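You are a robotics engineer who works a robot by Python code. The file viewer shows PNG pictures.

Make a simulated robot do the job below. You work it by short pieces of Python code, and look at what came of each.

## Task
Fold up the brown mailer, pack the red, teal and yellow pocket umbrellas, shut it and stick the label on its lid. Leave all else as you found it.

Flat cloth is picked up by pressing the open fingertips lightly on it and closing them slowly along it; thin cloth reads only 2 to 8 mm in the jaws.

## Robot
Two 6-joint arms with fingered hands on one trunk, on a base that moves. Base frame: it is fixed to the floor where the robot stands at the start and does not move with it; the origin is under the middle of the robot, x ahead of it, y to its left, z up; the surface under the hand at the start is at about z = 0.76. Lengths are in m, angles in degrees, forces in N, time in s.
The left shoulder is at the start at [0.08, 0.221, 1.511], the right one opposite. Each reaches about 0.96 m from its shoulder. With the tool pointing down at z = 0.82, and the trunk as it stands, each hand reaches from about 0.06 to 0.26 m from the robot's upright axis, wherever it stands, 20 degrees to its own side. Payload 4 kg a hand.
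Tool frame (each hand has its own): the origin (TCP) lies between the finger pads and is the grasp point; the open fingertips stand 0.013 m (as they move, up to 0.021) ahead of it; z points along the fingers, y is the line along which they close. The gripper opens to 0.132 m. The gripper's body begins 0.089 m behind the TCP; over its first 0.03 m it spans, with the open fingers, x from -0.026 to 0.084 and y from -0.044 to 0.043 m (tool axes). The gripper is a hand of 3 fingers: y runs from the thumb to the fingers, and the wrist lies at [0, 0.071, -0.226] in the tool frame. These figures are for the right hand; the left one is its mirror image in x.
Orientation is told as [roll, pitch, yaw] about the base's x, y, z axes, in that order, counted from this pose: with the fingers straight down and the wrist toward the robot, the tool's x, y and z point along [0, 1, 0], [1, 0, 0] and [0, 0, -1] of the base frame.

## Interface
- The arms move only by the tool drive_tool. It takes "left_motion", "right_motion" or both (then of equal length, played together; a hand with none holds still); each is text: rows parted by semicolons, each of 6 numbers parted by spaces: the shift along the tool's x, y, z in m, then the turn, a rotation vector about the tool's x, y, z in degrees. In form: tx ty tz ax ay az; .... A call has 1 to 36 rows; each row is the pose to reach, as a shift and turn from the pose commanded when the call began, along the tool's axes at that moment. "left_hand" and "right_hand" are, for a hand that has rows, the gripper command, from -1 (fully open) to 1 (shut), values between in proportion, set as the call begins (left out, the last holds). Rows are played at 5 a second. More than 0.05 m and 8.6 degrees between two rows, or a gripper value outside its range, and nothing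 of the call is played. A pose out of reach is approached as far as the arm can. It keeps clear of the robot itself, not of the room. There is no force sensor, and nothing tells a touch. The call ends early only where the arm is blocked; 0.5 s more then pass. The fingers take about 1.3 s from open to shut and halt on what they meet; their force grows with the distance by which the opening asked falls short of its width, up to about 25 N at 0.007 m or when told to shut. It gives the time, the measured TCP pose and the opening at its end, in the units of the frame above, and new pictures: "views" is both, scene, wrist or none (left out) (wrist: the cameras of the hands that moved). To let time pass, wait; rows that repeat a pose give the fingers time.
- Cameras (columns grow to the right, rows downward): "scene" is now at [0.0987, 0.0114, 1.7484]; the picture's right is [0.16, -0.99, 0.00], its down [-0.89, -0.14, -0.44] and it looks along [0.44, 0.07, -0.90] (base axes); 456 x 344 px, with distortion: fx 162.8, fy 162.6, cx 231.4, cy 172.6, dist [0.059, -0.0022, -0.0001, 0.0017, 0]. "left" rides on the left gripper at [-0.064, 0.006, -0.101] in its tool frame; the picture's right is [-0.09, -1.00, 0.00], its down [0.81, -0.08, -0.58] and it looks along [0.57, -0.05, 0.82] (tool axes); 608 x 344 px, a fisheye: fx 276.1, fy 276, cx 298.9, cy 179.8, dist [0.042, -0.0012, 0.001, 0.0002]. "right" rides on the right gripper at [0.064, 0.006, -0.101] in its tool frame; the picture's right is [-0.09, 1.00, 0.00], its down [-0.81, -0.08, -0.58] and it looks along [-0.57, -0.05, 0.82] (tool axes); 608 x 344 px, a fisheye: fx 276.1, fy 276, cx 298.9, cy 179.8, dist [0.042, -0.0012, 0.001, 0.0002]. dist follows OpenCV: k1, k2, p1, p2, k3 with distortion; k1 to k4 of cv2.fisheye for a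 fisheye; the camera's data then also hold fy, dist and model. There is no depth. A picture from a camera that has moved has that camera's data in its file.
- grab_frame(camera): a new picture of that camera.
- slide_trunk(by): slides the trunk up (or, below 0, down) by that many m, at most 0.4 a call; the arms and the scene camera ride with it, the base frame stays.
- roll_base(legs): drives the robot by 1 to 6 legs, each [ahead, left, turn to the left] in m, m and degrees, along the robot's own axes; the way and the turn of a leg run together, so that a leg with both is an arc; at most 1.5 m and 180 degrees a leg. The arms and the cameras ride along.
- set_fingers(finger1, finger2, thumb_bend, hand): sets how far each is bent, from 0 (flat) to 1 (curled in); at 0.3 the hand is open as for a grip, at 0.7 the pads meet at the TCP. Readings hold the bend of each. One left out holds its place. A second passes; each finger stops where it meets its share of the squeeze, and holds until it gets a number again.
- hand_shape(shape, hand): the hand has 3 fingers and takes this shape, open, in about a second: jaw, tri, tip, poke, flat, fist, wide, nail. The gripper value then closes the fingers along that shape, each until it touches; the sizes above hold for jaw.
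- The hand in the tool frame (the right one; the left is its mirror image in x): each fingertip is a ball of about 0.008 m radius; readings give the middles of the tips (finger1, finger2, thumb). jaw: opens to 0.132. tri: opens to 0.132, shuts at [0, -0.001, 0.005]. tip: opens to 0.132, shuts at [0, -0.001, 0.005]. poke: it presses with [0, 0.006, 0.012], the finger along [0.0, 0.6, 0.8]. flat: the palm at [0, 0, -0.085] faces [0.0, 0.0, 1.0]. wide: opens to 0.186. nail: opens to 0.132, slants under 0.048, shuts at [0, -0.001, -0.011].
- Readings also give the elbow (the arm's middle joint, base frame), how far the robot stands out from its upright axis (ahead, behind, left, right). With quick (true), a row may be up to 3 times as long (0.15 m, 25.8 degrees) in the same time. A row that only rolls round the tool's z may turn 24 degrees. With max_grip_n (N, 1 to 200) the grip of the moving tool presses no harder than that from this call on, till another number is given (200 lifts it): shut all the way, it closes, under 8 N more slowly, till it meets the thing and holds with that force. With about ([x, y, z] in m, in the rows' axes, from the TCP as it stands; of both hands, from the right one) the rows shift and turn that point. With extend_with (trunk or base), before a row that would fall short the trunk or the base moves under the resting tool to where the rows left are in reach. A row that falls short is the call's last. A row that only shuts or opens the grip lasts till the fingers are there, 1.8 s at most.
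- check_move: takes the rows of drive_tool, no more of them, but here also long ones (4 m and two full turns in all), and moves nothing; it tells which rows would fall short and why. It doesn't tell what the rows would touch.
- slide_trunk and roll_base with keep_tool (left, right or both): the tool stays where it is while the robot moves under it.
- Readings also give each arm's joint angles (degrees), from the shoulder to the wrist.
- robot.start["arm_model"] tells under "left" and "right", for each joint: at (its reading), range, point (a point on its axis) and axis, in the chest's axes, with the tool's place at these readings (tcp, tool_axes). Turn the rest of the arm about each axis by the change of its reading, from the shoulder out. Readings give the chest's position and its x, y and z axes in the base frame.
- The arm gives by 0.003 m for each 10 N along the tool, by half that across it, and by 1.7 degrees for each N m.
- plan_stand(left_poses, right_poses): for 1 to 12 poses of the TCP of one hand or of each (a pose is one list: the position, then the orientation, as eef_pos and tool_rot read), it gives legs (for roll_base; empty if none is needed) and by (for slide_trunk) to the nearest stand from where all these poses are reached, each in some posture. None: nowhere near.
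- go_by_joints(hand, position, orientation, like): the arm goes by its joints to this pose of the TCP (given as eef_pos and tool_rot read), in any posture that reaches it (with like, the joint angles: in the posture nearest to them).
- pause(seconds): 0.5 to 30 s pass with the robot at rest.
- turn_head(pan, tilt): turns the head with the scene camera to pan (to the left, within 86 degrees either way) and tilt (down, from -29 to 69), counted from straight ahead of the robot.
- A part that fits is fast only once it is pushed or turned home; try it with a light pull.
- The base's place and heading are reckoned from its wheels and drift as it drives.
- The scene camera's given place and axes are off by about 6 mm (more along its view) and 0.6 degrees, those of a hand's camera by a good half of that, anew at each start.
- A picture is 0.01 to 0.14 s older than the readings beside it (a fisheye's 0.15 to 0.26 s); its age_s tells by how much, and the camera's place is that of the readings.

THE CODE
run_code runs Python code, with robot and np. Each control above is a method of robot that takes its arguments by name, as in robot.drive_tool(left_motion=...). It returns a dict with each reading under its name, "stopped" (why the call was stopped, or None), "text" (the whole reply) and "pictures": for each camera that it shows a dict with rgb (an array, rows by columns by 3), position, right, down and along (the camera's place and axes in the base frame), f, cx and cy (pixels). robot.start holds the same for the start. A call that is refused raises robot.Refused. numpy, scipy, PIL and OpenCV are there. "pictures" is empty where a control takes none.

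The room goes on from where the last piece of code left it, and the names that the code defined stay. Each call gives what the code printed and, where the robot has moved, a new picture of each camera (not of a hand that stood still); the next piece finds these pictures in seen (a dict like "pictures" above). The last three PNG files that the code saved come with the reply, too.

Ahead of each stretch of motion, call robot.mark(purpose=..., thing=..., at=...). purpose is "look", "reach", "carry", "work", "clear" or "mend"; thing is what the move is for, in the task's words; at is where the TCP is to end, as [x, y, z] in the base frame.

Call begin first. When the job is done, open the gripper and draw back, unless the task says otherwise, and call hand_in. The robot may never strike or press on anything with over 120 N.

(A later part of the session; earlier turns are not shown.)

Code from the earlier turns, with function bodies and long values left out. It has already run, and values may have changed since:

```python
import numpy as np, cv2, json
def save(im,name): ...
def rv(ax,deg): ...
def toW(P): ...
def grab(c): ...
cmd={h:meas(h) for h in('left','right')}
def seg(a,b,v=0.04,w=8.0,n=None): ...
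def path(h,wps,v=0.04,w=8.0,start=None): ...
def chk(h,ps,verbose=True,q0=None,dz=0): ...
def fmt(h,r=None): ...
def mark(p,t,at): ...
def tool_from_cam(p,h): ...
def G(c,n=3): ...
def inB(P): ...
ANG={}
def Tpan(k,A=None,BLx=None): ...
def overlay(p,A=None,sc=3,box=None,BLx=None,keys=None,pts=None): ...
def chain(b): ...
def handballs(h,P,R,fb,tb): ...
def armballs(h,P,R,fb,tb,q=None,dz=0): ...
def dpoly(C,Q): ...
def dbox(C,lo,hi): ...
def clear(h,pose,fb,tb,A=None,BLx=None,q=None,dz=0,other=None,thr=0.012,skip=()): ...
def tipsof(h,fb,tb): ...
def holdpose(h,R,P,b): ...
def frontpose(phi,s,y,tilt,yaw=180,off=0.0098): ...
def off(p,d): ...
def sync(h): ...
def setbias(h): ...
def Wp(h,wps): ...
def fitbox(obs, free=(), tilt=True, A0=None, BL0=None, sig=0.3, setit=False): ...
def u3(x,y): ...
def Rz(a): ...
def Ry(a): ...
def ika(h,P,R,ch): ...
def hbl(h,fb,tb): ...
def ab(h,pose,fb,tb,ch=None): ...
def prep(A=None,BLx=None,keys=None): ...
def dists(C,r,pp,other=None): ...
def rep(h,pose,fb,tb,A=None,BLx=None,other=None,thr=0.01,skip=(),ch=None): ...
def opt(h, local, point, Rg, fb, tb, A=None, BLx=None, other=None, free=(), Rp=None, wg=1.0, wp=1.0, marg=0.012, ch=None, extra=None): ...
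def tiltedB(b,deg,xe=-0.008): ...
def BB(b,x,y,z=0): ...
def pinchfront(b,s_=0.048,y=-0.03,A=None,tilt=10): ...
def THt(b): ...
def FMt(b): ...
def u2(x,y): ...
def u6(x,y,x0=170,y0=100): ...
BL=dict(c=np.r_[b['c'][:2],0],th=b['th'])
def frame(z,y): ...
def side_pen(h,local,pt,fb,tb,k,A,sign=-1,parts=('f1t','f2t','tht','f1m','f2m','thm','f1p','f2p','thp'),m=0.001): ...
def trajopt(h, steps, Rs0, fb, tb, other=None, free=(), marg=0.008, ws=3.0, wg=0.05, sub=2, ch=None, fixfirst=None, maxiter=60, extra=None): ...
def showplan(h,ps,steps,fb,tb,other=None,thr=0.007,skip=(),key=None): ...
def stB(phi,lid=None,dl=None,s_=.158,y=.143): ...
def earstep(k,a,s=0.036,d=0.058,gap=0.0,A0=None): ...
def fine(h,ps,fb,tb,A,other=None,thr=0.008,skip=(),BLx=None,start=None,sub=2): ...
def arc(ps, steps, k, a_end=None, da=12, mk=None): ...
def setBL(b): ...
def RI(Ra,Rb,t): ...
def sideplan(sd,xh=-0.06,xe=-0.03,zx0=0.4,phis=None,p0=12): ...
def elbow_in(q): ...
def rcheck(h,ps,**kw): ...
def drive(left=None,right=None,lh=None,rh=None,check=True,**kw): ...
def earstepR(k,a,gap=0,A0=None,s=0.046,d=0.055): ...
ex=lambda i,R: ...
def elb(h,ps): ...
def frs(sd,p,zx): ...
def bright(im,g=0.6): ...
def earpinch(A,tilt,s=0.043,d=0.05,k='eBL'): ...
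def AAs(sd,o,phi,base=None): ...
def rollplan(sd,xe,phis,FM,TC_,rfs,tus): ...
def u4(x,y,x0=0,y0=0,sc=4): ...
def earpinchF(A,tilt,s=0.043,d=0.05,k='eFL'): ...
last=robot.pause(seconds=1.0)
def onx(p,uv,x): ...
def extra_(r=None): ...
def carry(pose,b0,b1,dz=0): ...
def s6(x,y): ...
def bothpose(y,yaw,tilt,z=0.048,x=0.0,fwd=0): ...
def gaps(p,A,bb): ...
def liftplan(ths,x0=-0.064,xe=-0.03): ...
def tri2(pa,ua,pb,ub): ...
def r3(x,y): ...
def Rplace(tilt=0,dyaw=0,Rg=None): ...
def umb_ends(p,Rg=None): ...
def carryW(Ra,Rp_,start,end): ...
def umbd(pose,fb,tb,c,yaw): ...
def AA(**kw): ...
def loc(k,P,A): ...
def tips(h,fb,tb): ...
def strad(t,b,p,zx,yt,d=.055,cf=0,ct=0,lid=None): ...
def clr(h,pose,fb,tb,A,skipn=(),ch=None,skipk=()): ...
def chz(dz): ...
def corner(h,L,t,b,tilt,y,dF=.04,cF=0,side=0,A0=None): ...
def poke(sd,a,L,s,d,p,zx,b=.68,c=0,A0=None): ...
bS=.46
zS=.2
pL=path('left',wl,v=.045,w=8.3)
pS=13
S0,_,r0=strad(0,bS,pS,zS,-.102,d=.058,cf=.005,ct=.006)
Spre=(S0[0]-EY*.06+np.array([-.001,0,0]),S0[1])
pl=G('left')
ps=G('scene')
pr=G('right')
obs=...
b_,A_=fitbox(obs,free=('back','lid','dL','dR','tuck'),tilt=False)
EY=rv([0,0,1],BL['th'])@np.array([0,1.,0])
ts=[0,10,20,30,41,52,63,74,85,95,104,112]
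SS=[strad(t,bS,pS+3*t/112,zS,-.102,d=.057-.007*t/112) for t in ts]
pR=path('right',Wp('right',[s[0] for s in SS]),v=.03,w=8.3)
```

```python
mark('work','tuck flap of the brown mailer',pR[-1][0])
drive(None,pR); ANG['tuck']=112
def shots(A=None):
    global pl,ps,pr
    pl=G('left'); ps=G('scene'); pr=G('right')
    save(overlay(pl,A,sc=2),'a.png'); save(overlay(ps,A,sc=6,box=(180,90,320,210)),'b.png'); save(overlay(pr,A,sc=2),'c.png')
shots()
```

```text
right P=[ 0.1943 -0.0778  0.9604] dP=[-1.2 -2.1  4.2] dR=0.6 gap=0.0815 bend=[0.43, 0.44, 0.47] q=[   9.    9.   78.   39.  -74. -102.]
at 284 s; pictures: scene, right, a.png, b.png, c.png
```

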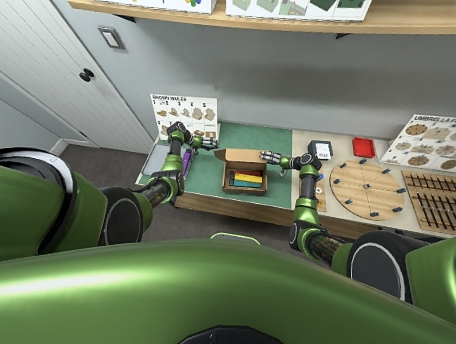

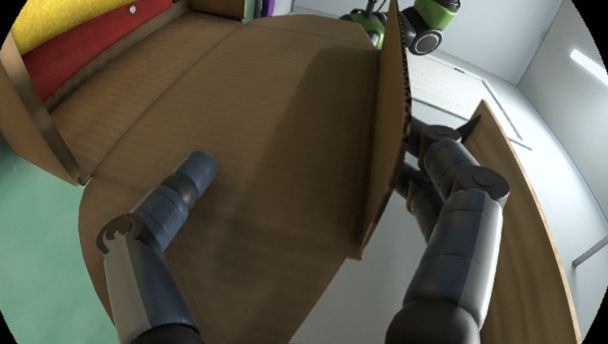

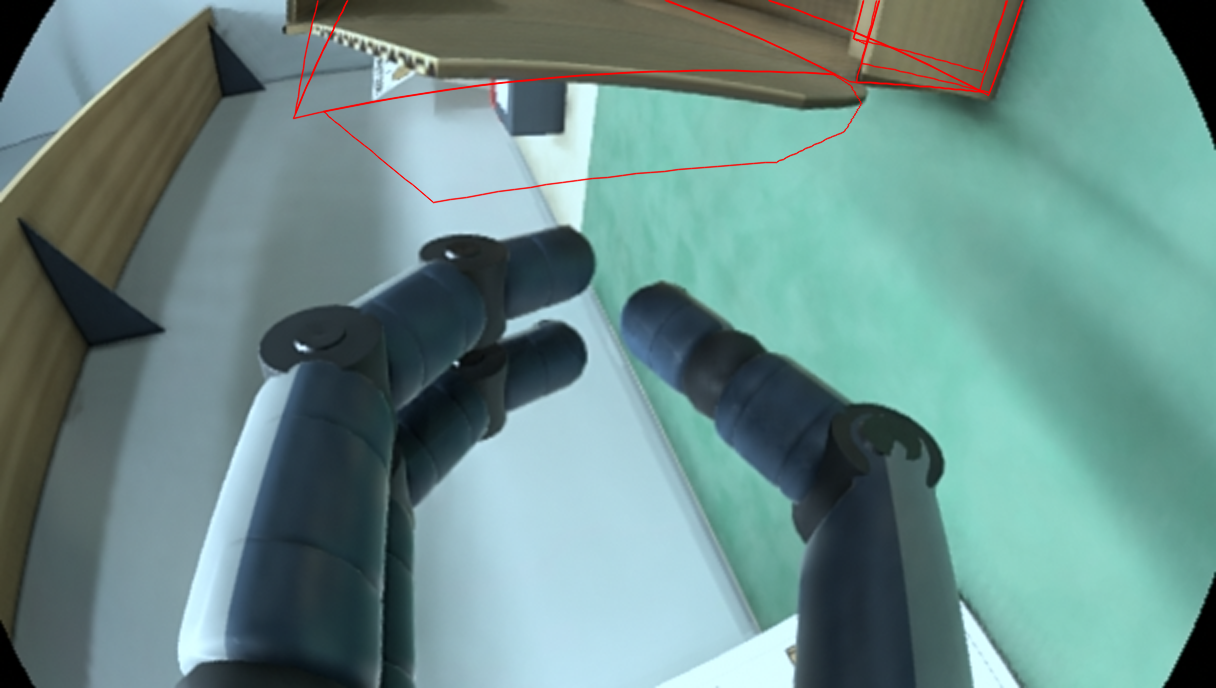

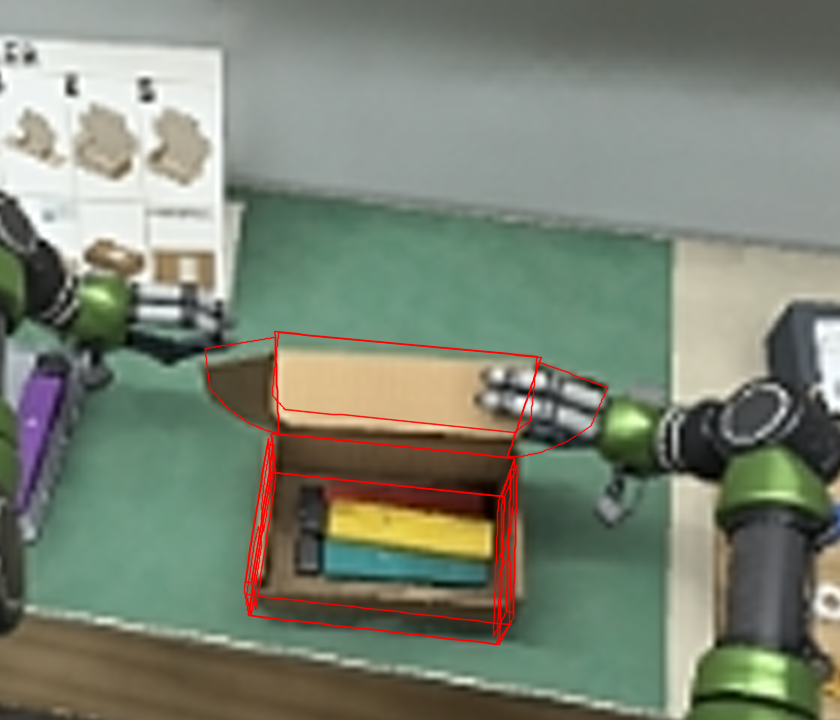

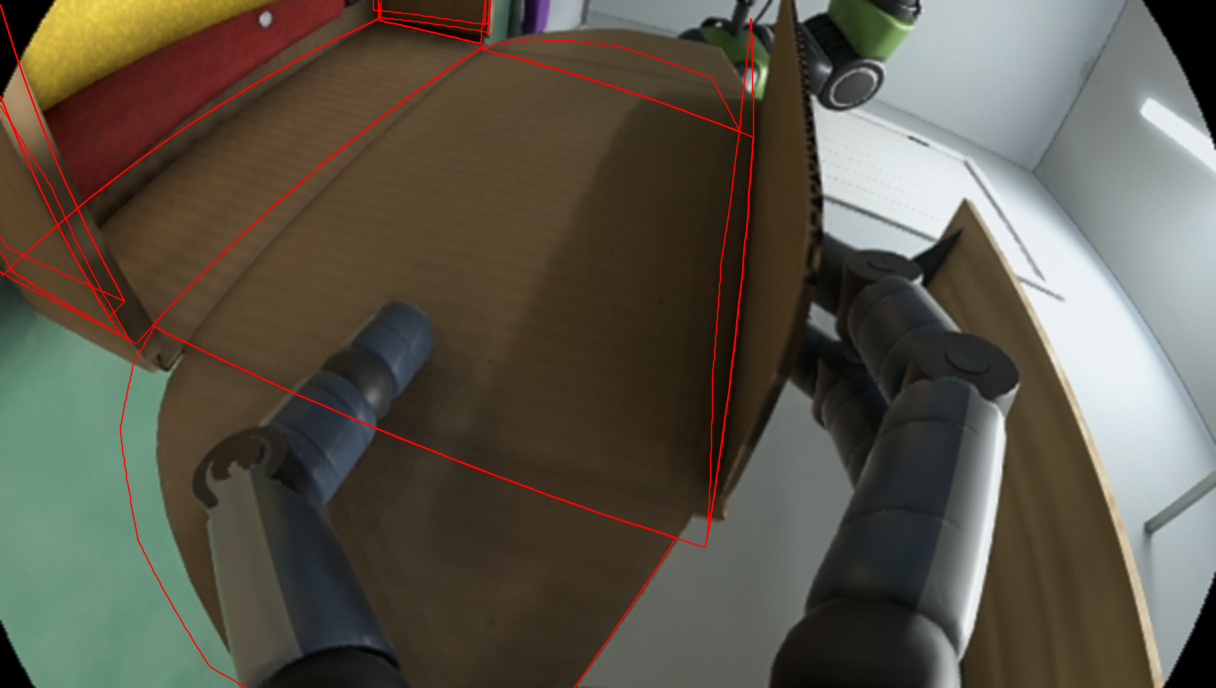

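```python
ps=G('scene',5)
save(cv2.resize(bright(ps['rgb'],.75)[135:205,205:285],None,fx=12,fy=12,interpolation=cv2.INTER_CUBIC),'b.png')
save(cv2.resize(bright(pl['rgb'],.75),None,fx=2,fy=2,interpolation=cv2.INTER_CUBIC),'a.png')
save(cv2.resize(bright(pr['rgb'],.6),None,fx=2,fy=2,interpolation=cv2.INTER_CUBIC),'c.png')
```

```text
at 284 s; pictures: b.png, a.png, c.png
```

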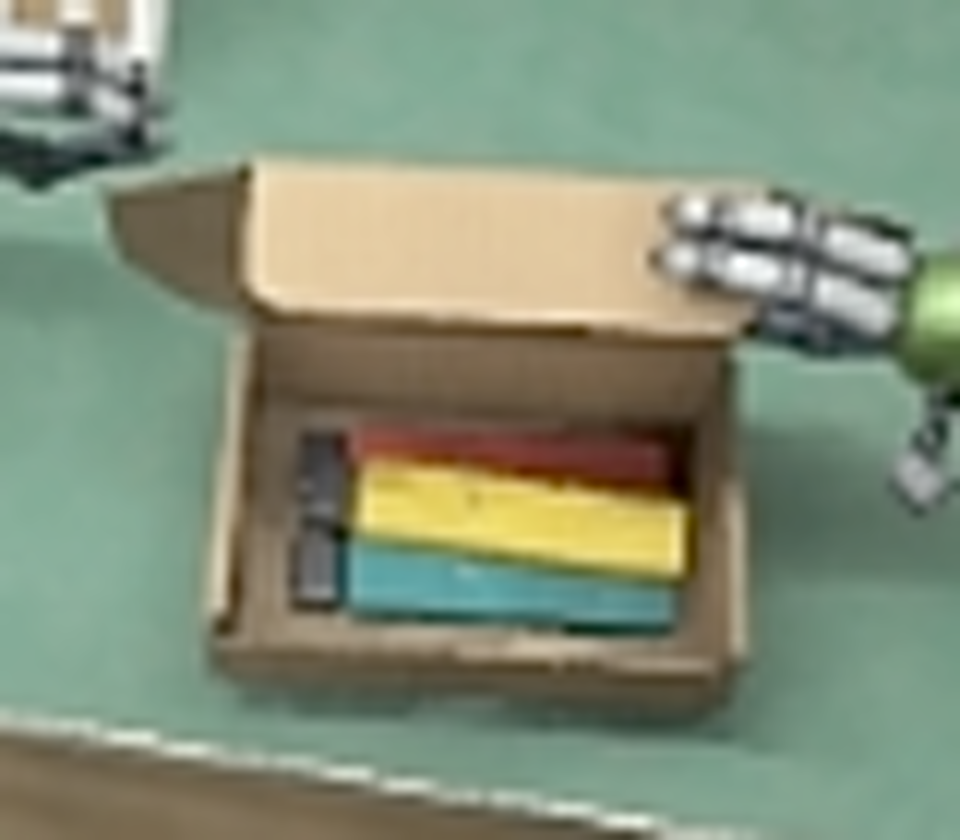

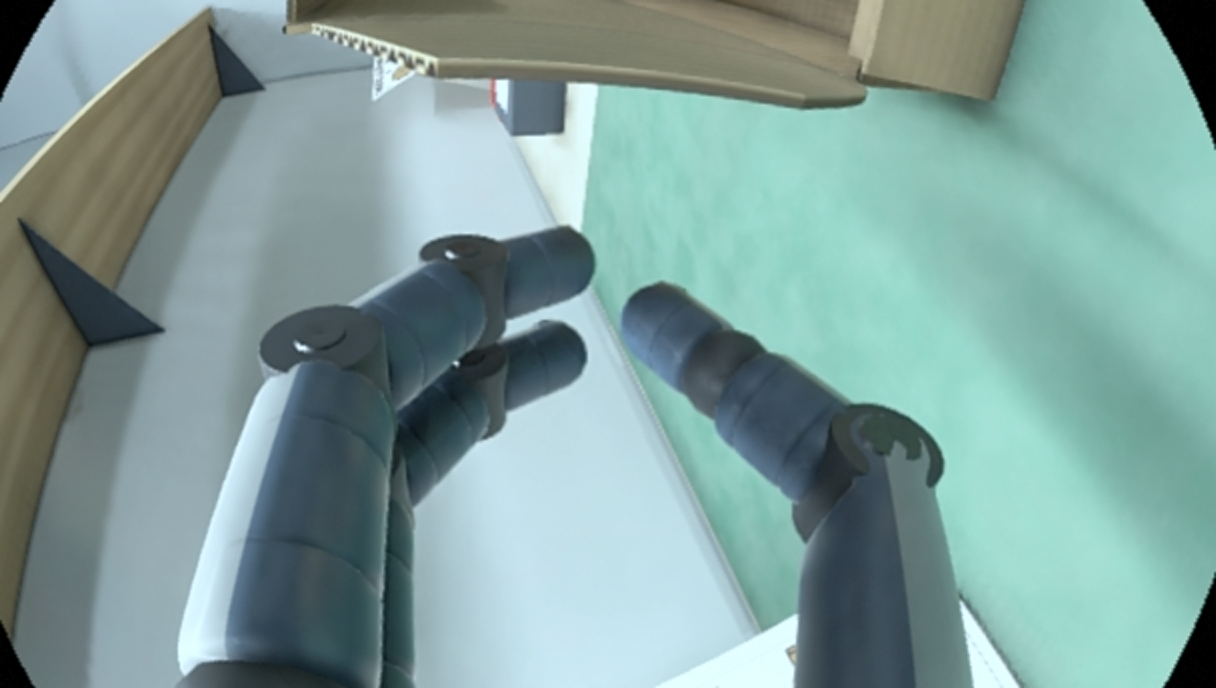

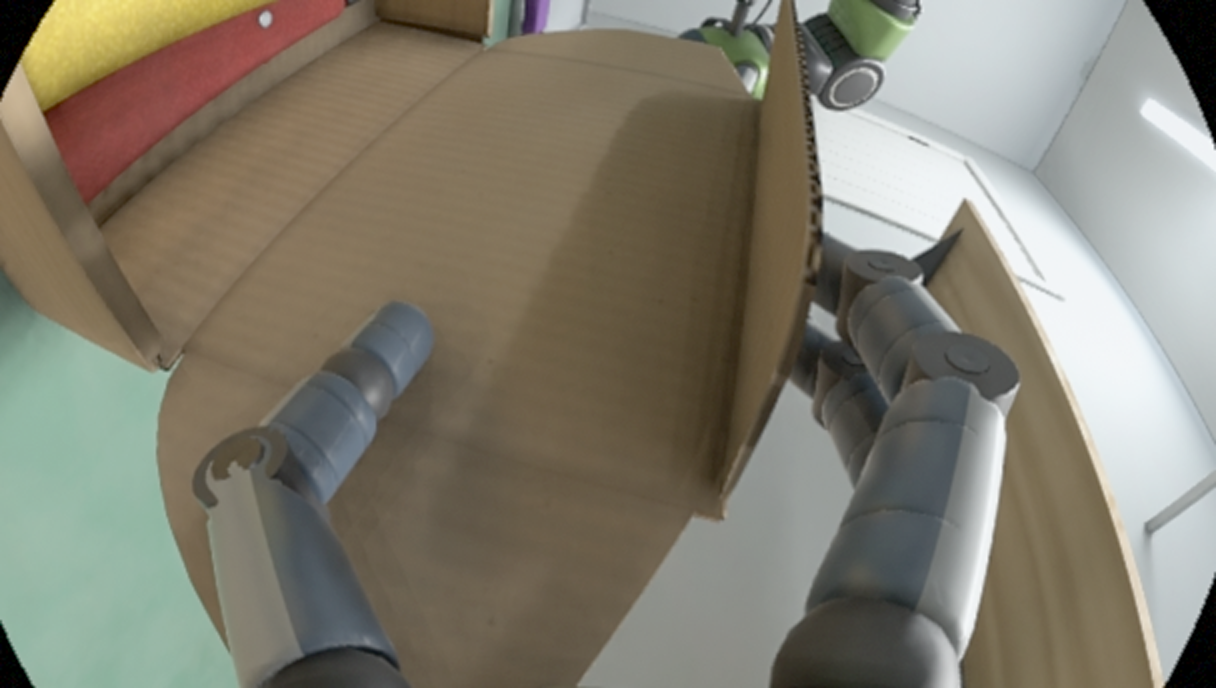

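```python
def s12(x,y,x0=205,y0=135): return ((x+.5)/12-.5+x0,(y+.5)/12-.5+y0)
obs=[(pl,'dL',(.2974,.1875),u2(436,68)),(pl,'dL',(.2355,.1885),u2(805,101)),(pl,'lid',(.3283,.1205),u2(288,28)),(pl,'back',(.163,.128),u2(861,78)),(pl,'base',(.085,.132),u2(993,99)),
     (pr,'lid',(.3283,-.1205),u2(724,518)),(pr,'lid',(.321,-.1205),u2(695,513)),(pr,'lid',(.164,-.1205),u2(183,354)),(pr,'lid',(.164,.1205),u2(484,49)),(pr,'tuck',(.4,-.103),u2(812,275)),(pr,'dL',(.2974,.1875),u2(717,46)),
     (ps,'lid',(.329,.118),s12(251,160)),(ps,'tuck',(.396,.112),s12(255,298)),(ps,'tuck',(.396,-.112),s12(740,334)),(ps,'dL',(.2974,.1875),s12(104,192)),(ps,'front',(-.163,.128),s12(210,632)),(ps,'front',(-.163,-.128),s12(742,670)),(ps,'front',(-.158,0),s12(480,655))]
b_,A_=fitbox(obs,free=('back','lid','dL','tuck'),tilt=True)
save(overlay(pl,A_,sc=2,BLx=b_),'a.png'); save(overlay(ps,A_,sc=12,box=(205,135,285,205),BLx=b_),'b.png'); save(overlay(pr,A_,sc=2,BLx=b_),'c.png')
```

```text
c [0.1312 0.0075 0.0019] th 7.3 tilt [-0.8  0.7] {'back': 89.6, 'lid': 4.4, 'dL': -0.9, 'tuck': 95.1} res [1.  3.7 3.6 1.5 0.1 4.4 3.5 2.7 2.9 4.6 1.  1.4 1.1 2.4 1.1 1.4 1.3 0.1]
at 284 s; pictures: a.png, b.png, c.png
```

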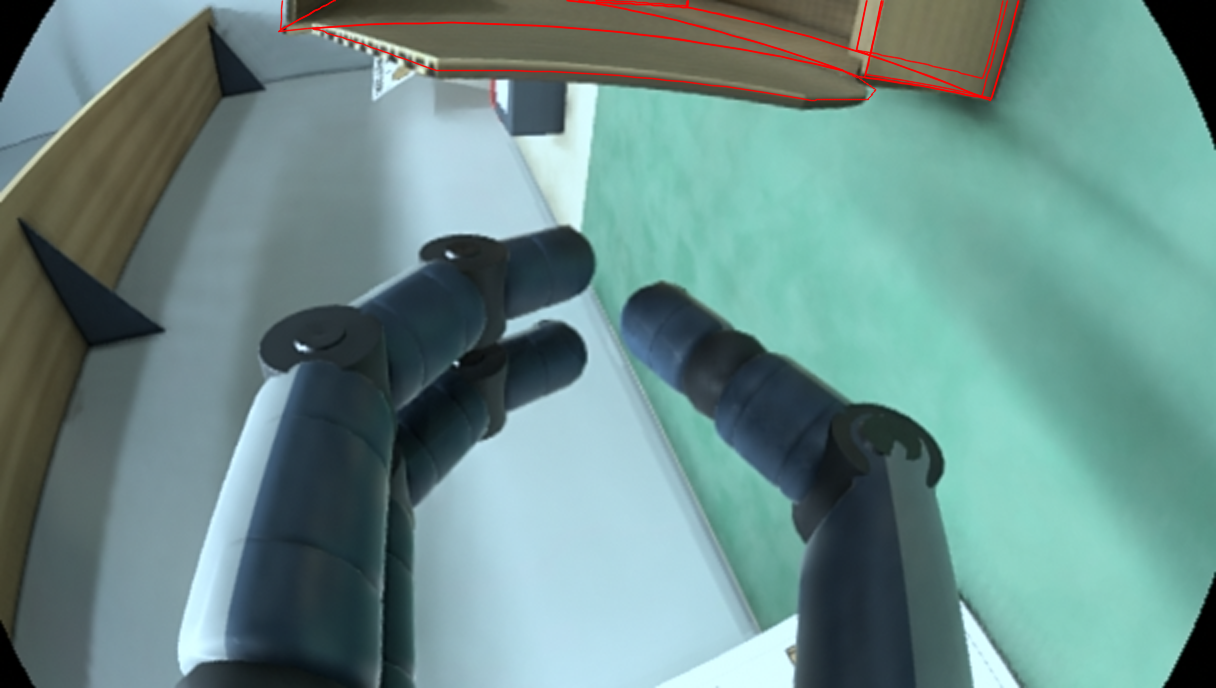

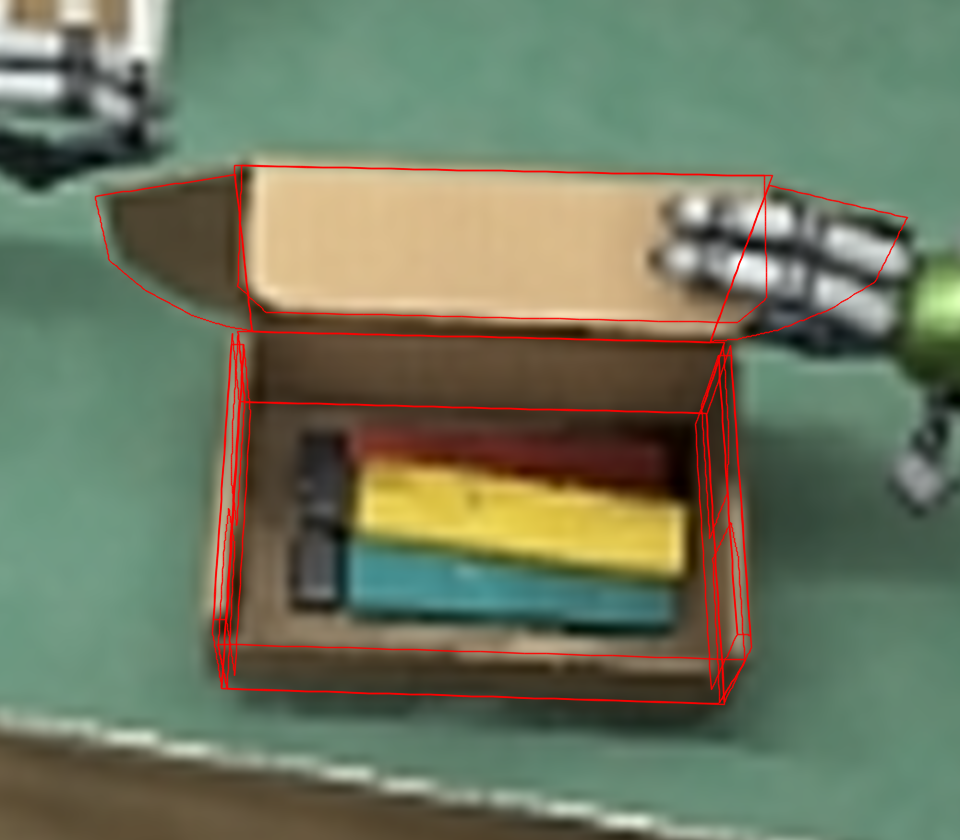

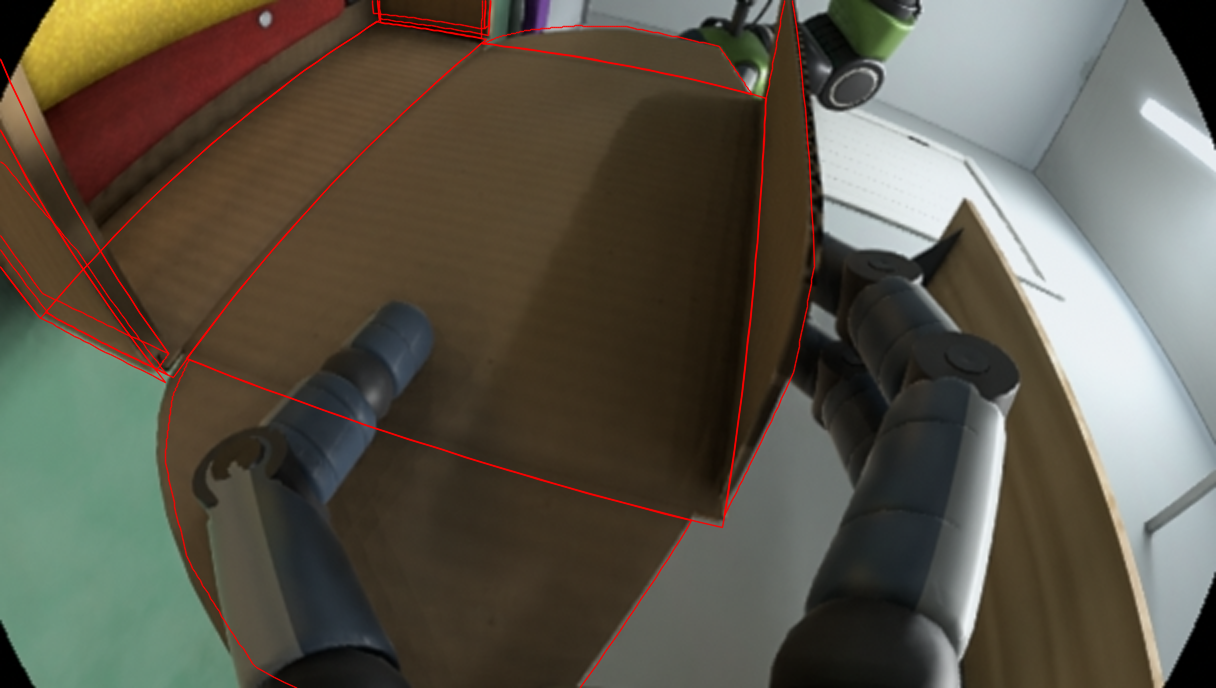

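```python
Pc,Rc_=tool_from_cam(grab('right'),'right')
for nm,x in zip(('f1','f2','th'),tips('right',.435,.47)):
    X=Pc+Rc_@x
    for k in('tuck','lid'):
        T=Tpan(k,A_,b_); print(nm,k,((X-T[:3,3])@T[:3,:3]).round(4))
print(last['right_fingertips'],last['right_bend'])
print([toW(x).round(4) for x in last['right_fingertips']],[(Pc+Rc_@x).round(4) for x in tips('right',.435,.47)])
```

```text
f1 tuck [ 0.3755 -0.0712 -0.0053]
f1 lid [ 0.3301 -0.0712  0.0468]
f2 tuck [ 0.3527 -0.0776 -0.0092]
f2 lid [ 0.3361 -0.0776  0.0244]
th tuck [ 0.3558 -0.1027  0.0861]
th lid [ 0.2408 -0.1027  0.019 ]
[[0.0119, 0.0525, 0.0047], [-0.0121, 0.0506, 0.0056], [0.0003, -0.048, 0.0035]] [0.43, 0.44, 0.47]
[array([-0.45  , -0.2878,  0.0047]), array([-0.4705, -0.3002,  0.0056]), array([-0.4152, -0.3827,  0.0035])] [array([ 0.1711, -0.0563,  1.0053]), array([ 0.1936, -0.0598,  1.0126]), array([ 0.2077, -0.0844,  0.9182])]
at 284 s; pictures: none, as the robot has not moved
```

```python
BL['c']=np.array([.131,.0072,0]); BL['th']=7.2; ANG.update(back=89.3,lid=4.3,dL=0,dR=1,tuck=97); L0=3.6
EY=rv([0,0,1],BL['th'])@np.array([0,1.,0])
def flapseq(sd,As,L,s=.112,p=20,d0=.057,d1=.044,z0=.1,z1=.36):
    return [poke(sd,a,L,s,d0+(d1-d0)*a/100,p,z0+(z1-z0)*a/100) for a in As]
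As=[0,12,25,38,51,64,76,87,96,103]
SS=flapseq('L',As,L0)
setbias('left')
pL=path('left',Wp('left',[s[0] for s in SS]),v=.02,w=8.3); print(len(pL)); chk('left',pL); elb('left',pL)
oth=ab('right',cmd['right'],.44,.47)
for s,a in zip(SS,As): print(a,rep('left',s[0],.68,.68,s[1],thr=.006,other=oth))
print(inB(cmd['left'][0]),inB(SS[0][0][0]))
```

```text
bias left [-1.2 -2.   1.8]
11
left 11 rows; ik err 0.0000 min [  12.    1.   58.   29.  -87. -101.] max [ 19.  24.  89.  31. -77. -82.] end [ 12.   1.  89.  29. -77. -82.] maxstep 6.0
[(0.257, 0.277), (0.235, 0.273), (0.215, 0.267), (0.196, 0.26), (0.177, 0.253), (0.16, 0.247), (0.146, 0.241), (0.135, 0.236), (0.126, 0.232), (0.121, 0.23), (0.117, 0.229)]
0 dL:f1m=0 dL:f1t=2 q=[18, 20, 65, 30, -87, -99]
12 dL:f1m=1 dL:f1t=2 q=[18, 17, 70, 30, -87, -97]
25 dL:f1m=3 dL:f1t=1 q=[18, 13, 75, 30, -87, -95]
38 dL:f1m=4 dL:f1t=2 q=[18, 10, 79, 31, -86, -94]
51 dL:f1m=6 dL:f1t=1 q=[17, 7, 82, 31, -85, -91]
64 dL:f1t=2 q=[16, 5, 85, 30, -83, -89]
76 dL:f1t=1 q=[15, 3, 87, 30, -81, -87]
87 dL:f1t=1 q=[14, 2, 88, 30, -80, -85]
96 dL:f1t=2 q=[13, 1, 89, 30, -78, -83]
103 dL:f1t=1 dL:f2t=4 q=[12, 0, 90, 29, -77, -81]
[0.13717355 0.18131238 0.17620735] [0.10101322 0.18717341 0.18084129]
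at 284 s; pictures: none, as the robot has not moved
```

```python
mark('work','left dust flap of the brown mailer',pL[-1][0])
drive(pL); ANG['dL']=103
def shots(A=None,BLx=None,g=.8):
    global pl,ps,pr
    pl=G('left'); ps=G('scene',5); pr=G('right')
    save(bright(overlay(pl,A,sc=2,BLx=BLx),g),'a.png'); save(bright(overlay(ps,A,sc=12,box=(205,135,285,205),BLx=BLx),g),'b.png'); save(bright(overlay(pr,A,sc=2,BLx=BLx),g),'c.png')
shots()
```

```text
left P=[0.1609 0.1454 0.9411] dP=[ 0.8 -0.5  2.1] dR=0.2 gap=0.0061 bend=[0.67, 0.68, 0.68] q=[ 12.   0.  90.  30. -78. -81.]
at 287 s; pictures: scene, right, left, a.png, b.png, c.png
```

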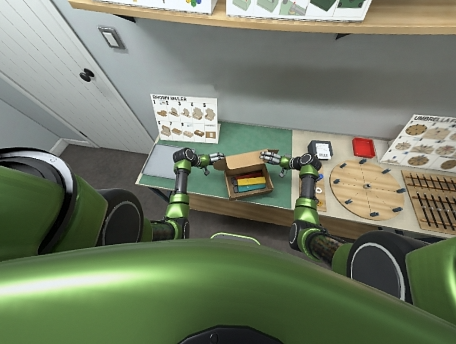

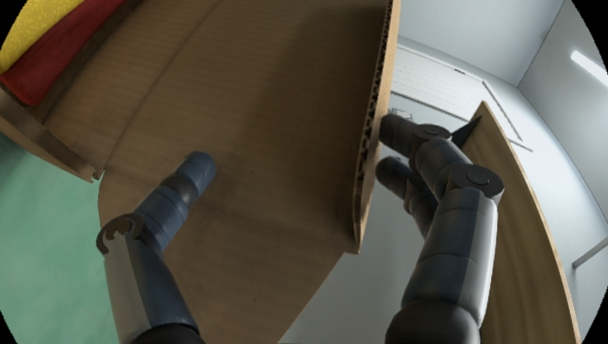

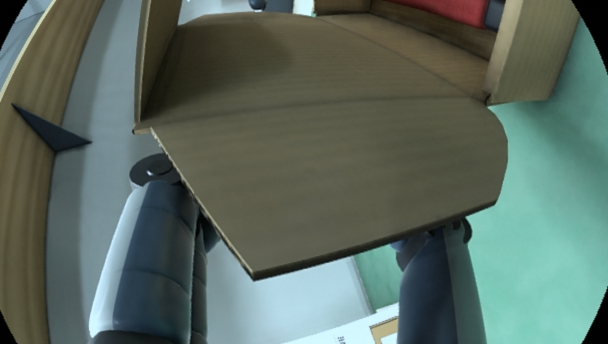

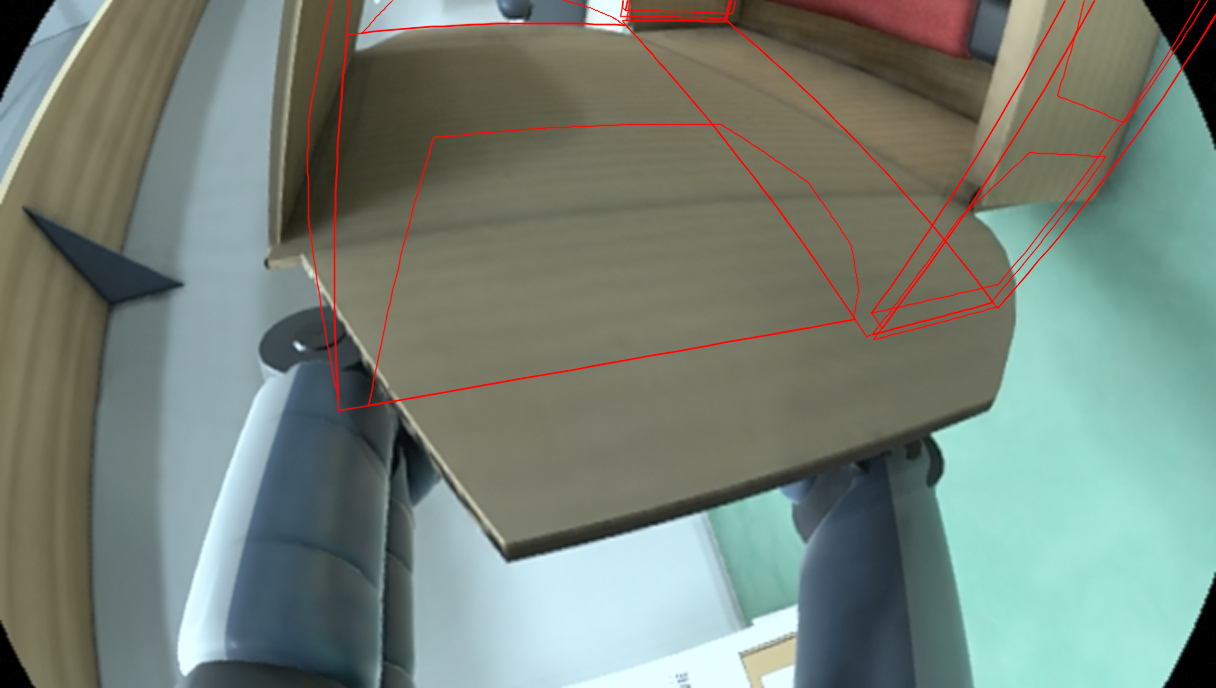

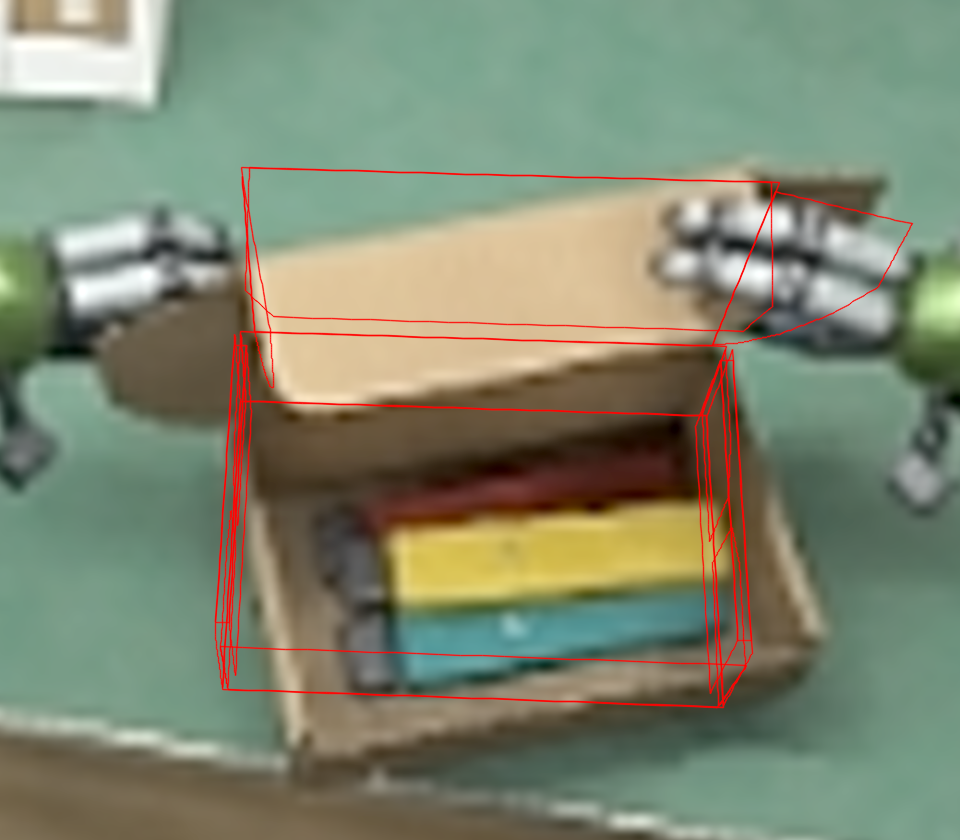

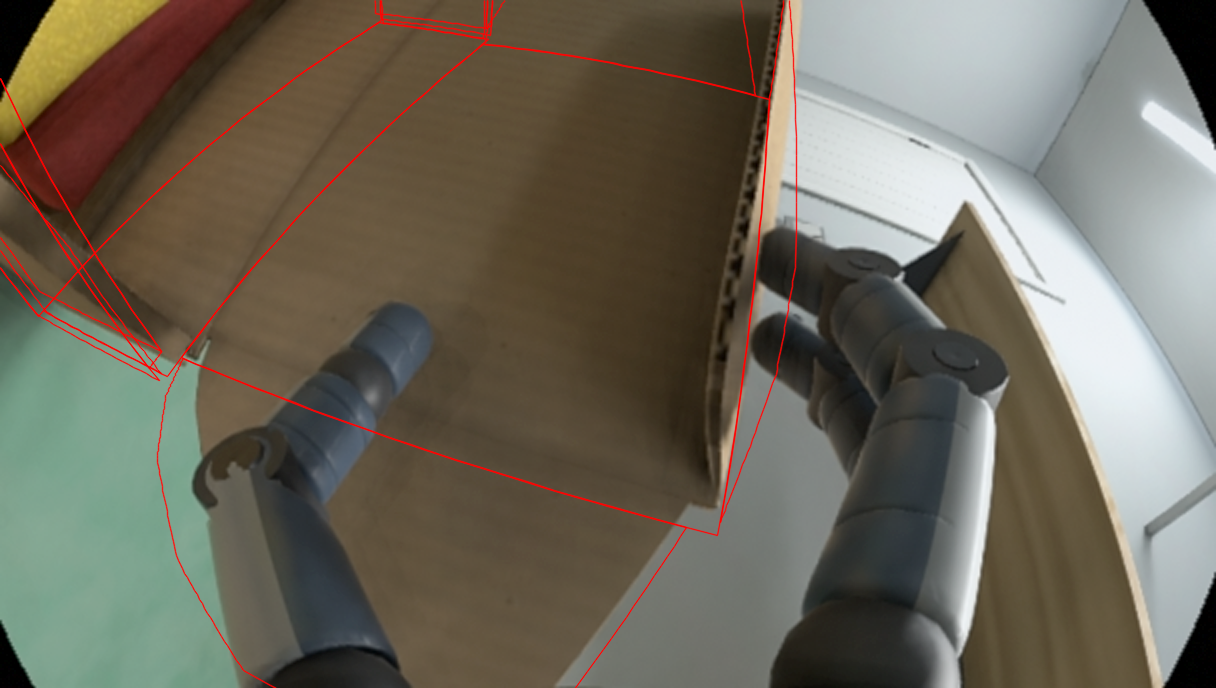

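```python
obs=[(pl,'dL',(.2974,.1875),u2(507,553)),(pl,'dL',(.2355,.1885),u2(990,403)),(pl,'lid',(.3283,.1205),u2(267,262)),(pl,'lid',(.321,.1205),u2(303,256)),(pl,'lid',(.164,.1205),u2(972,210)),(pl,'lid',(.164,-.1205),u2(634,31)),
     (pr,'lid',(.3283,-.1205),u2(718,506)),(pr,'lid',(.321,-.1205),u2(690,503)),(pr,'lid',(.164,-.1205),u2(210,340)),
     (ps,'lid',(.329,.118),s12(243,262)),(ps,'lid',(.329,-.118),s12(752,165)),(ps,'tuck',(.398,.108),s12(300,412)),(ps,'dL',(.2974,.1875),s12(93,352)),(ps,'dR',(.2974,-.1875),s12(886,180)),(ps,'front',(-.163,.128),s12(300,765)),(ps,'front',(-.163,-.128),s12(822,638))]
b_,A_=fitbox(obs,free=('back','lid','dL','dR','tuck'),tilt=True,BL0=dict(c=np.array([.11,0,0]),th=20),A0=AA(dL=10))
save(overlay(pl,A_,sc=2,BLx=b_),'a.png'); save(overlay(ps,A_,sc=12,box=(205,135,285,205),BLx=b_),'b.png'); save(overlay(pr,A_,sc=2,BLx=b_),'c.png')
print(fmt('right'))
```

```text
c [ 0.1017 -0.0136  0.0042] th 21.9 tilt [-1.4  2.7] {'back': 86.6, 'lid': 9.3, 'dL': 5.0, 'dR': 0.8, 'tuck': 94.8} res [ 0.2  3.5  1.3  0.2 12.8  2.7  2.2  2.6  1.9  1.2  0.9  1.2  0.6  0.6
  1.   0.9]
right P=[ 0.1935 -0.0776  0.9603] dP=[-2.  -1.9  4.1] dR=0.6 gap=0.0777 bend=[0.46, 0.46, 0.47] q=[   9.    9.   78.   39.  -73. -102.]
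at 287 s; pictures: a.png, b.png, c.png
```

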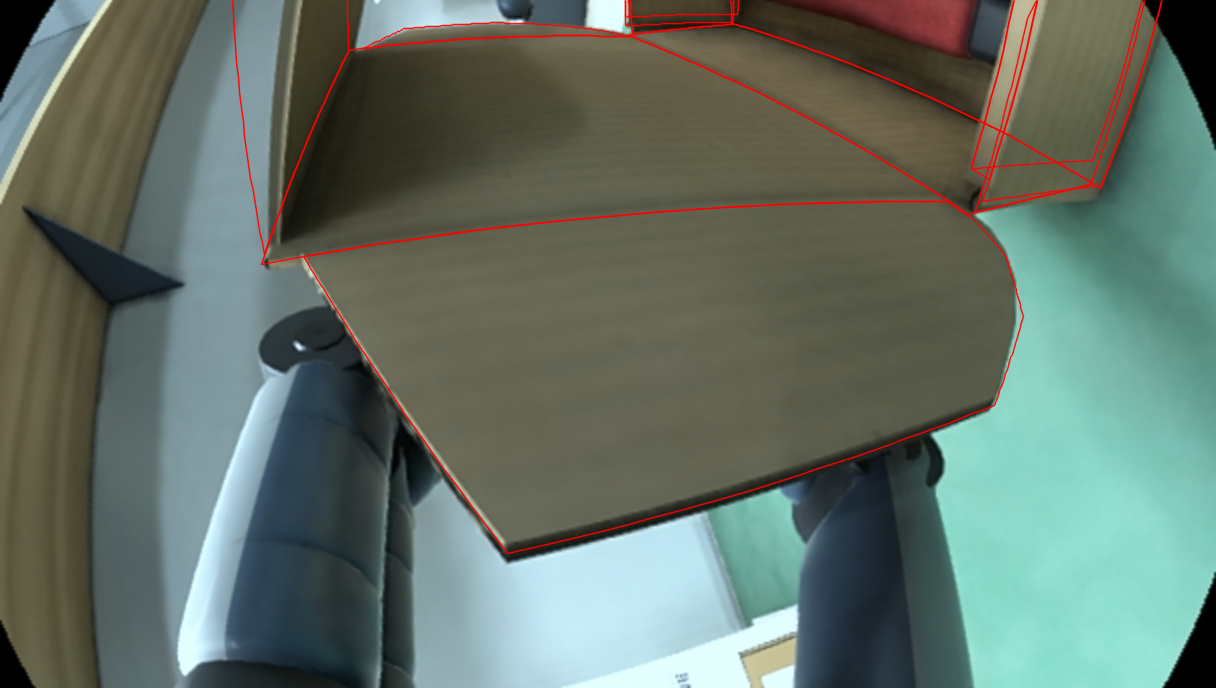

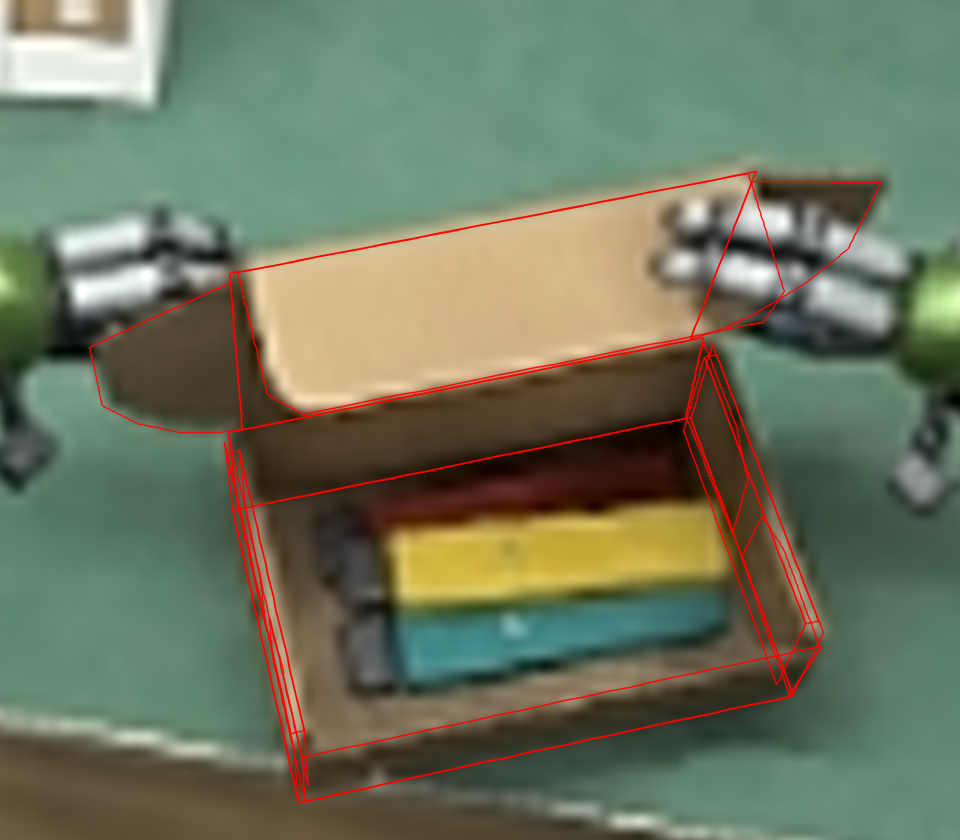

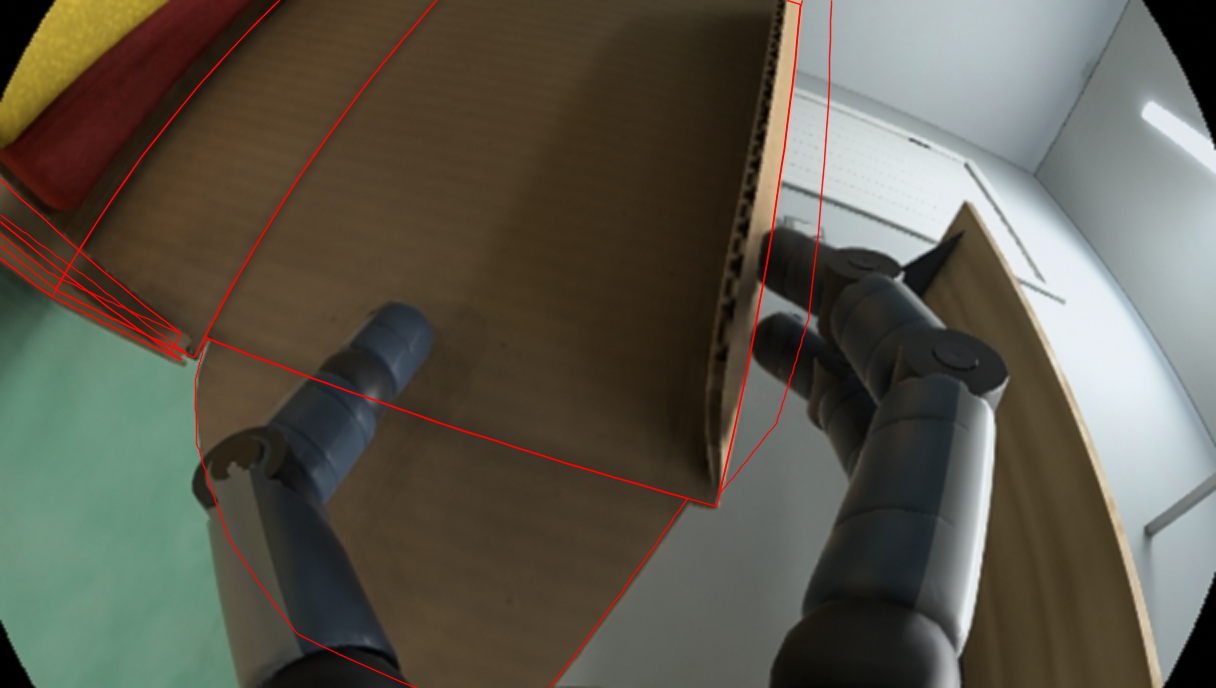

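```python
obs=[(pl,'dL',(.2974,.1875),u2(507,553)),(pl,'dL',(.2355,.1885),u2(990,403)),(pl,'lid',(.3283,.1205),u2(267,262)),(pl,'lid',(.321,.1205),u2(303,256)),(pl,'lid',(.164,-.1205),u2(634,31)),(pl,'base',(.085,.132),u2(1097,200)),(pl,'base',(.0835,-.122),u2(735,24)),
     (pr,'lid',(.3283,-.1205),u2(718,506)),(pr,'lid',(.321,-.1205),u2(690,503)),(pr,'lid',(.164,-.1205),u2(210,340)),(pr,'tuck',(.4,-.103),u2(724,325)),
     (ps,'lid',(.329,.118),s12(243,262)),(ps,'lid',(.329,-.118),s12(752,165)),(ps,'tuck',(.398,.108),s12(300,412)),(ps,'dL',(.2974,.1875),s12(93,352)),(ps,'dR',(.2974,-.1875),s12(886,180)),(ps,'front',(-.163,.128),s12(300,765)),(ps,'front',(-.163,-.128),s12(822,638))]
b_,A_=fitbox(obs,free=('back','lid','dL','dR','tuck'),tilt=False,BL0=b_,A0=AA(dL=5,tuck=110))
save(overlay(pl,A_,sc=2,BLx=b_),'a.png'); save(overlay(ps,A_,sc=12,box=(205,135,285,205),BLx=b_),'b.png'); save(overlay(pr,A_,sc=2,BLx=b_),'c.png')
for h,fb,tb in(('right',.46,.47),('left',.68,.68)):
  Pc,Rc_=tool_from_cam(grab(h),h)
  for nm,x in zip(('f1','f2','th'),tips(h,fb,tb)):
    X=Pc+Rc_@x
    print(h,nm,[(k,((X-Tpan(k,A_,b_)[:3,3])@Tpan(k,A_,b_)[:3,:3]).round(4)) for k in(('tuck','lid') if h=='right' else('dL',))])
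```

```text
c [ 0.1079 -0.0139 -0.0002] th 22.4 tilt [-0.5 -0.2] {'back': 89.2, 'lid': 2.4, 'dL': 3.1, 'dR': 3.7, 'tuck': 106.5} res [0.5 0.6 1.  0.2 3.1 2.4 3.6 2.1 0.9 2.2 2.1 1.  0.2 0.9 1.  0.3 1.1 0.9]
right f1 [('tuck', array([ 0.3688, -0.0672, -0.0074])), ('lid', array([ 0.3249, -0.0672,  0.0403]))]
right f2 [('tuck', array([ 0.3479, -0.0791, -0.0083])), ('lid', array([ 0.3316, -0.0791,  0.0205]))]
right th [('tuck', array([ 0.3731, -0.105 ,  0.0791])), ('lid', array([ 0.2406, -0.105 ,  0.0199]))]
left f1 [('dL', array([ 0.2731,  0.1151, -0.0121]))]
left f2 [('dL', array([ 0.2752,  0.1154, -0.036 ]))]
left th [('dL', array([ 0.2532,  0.1237, -0.0258]))]
at 287 s; pictures: a.png, b.png, c.png
```

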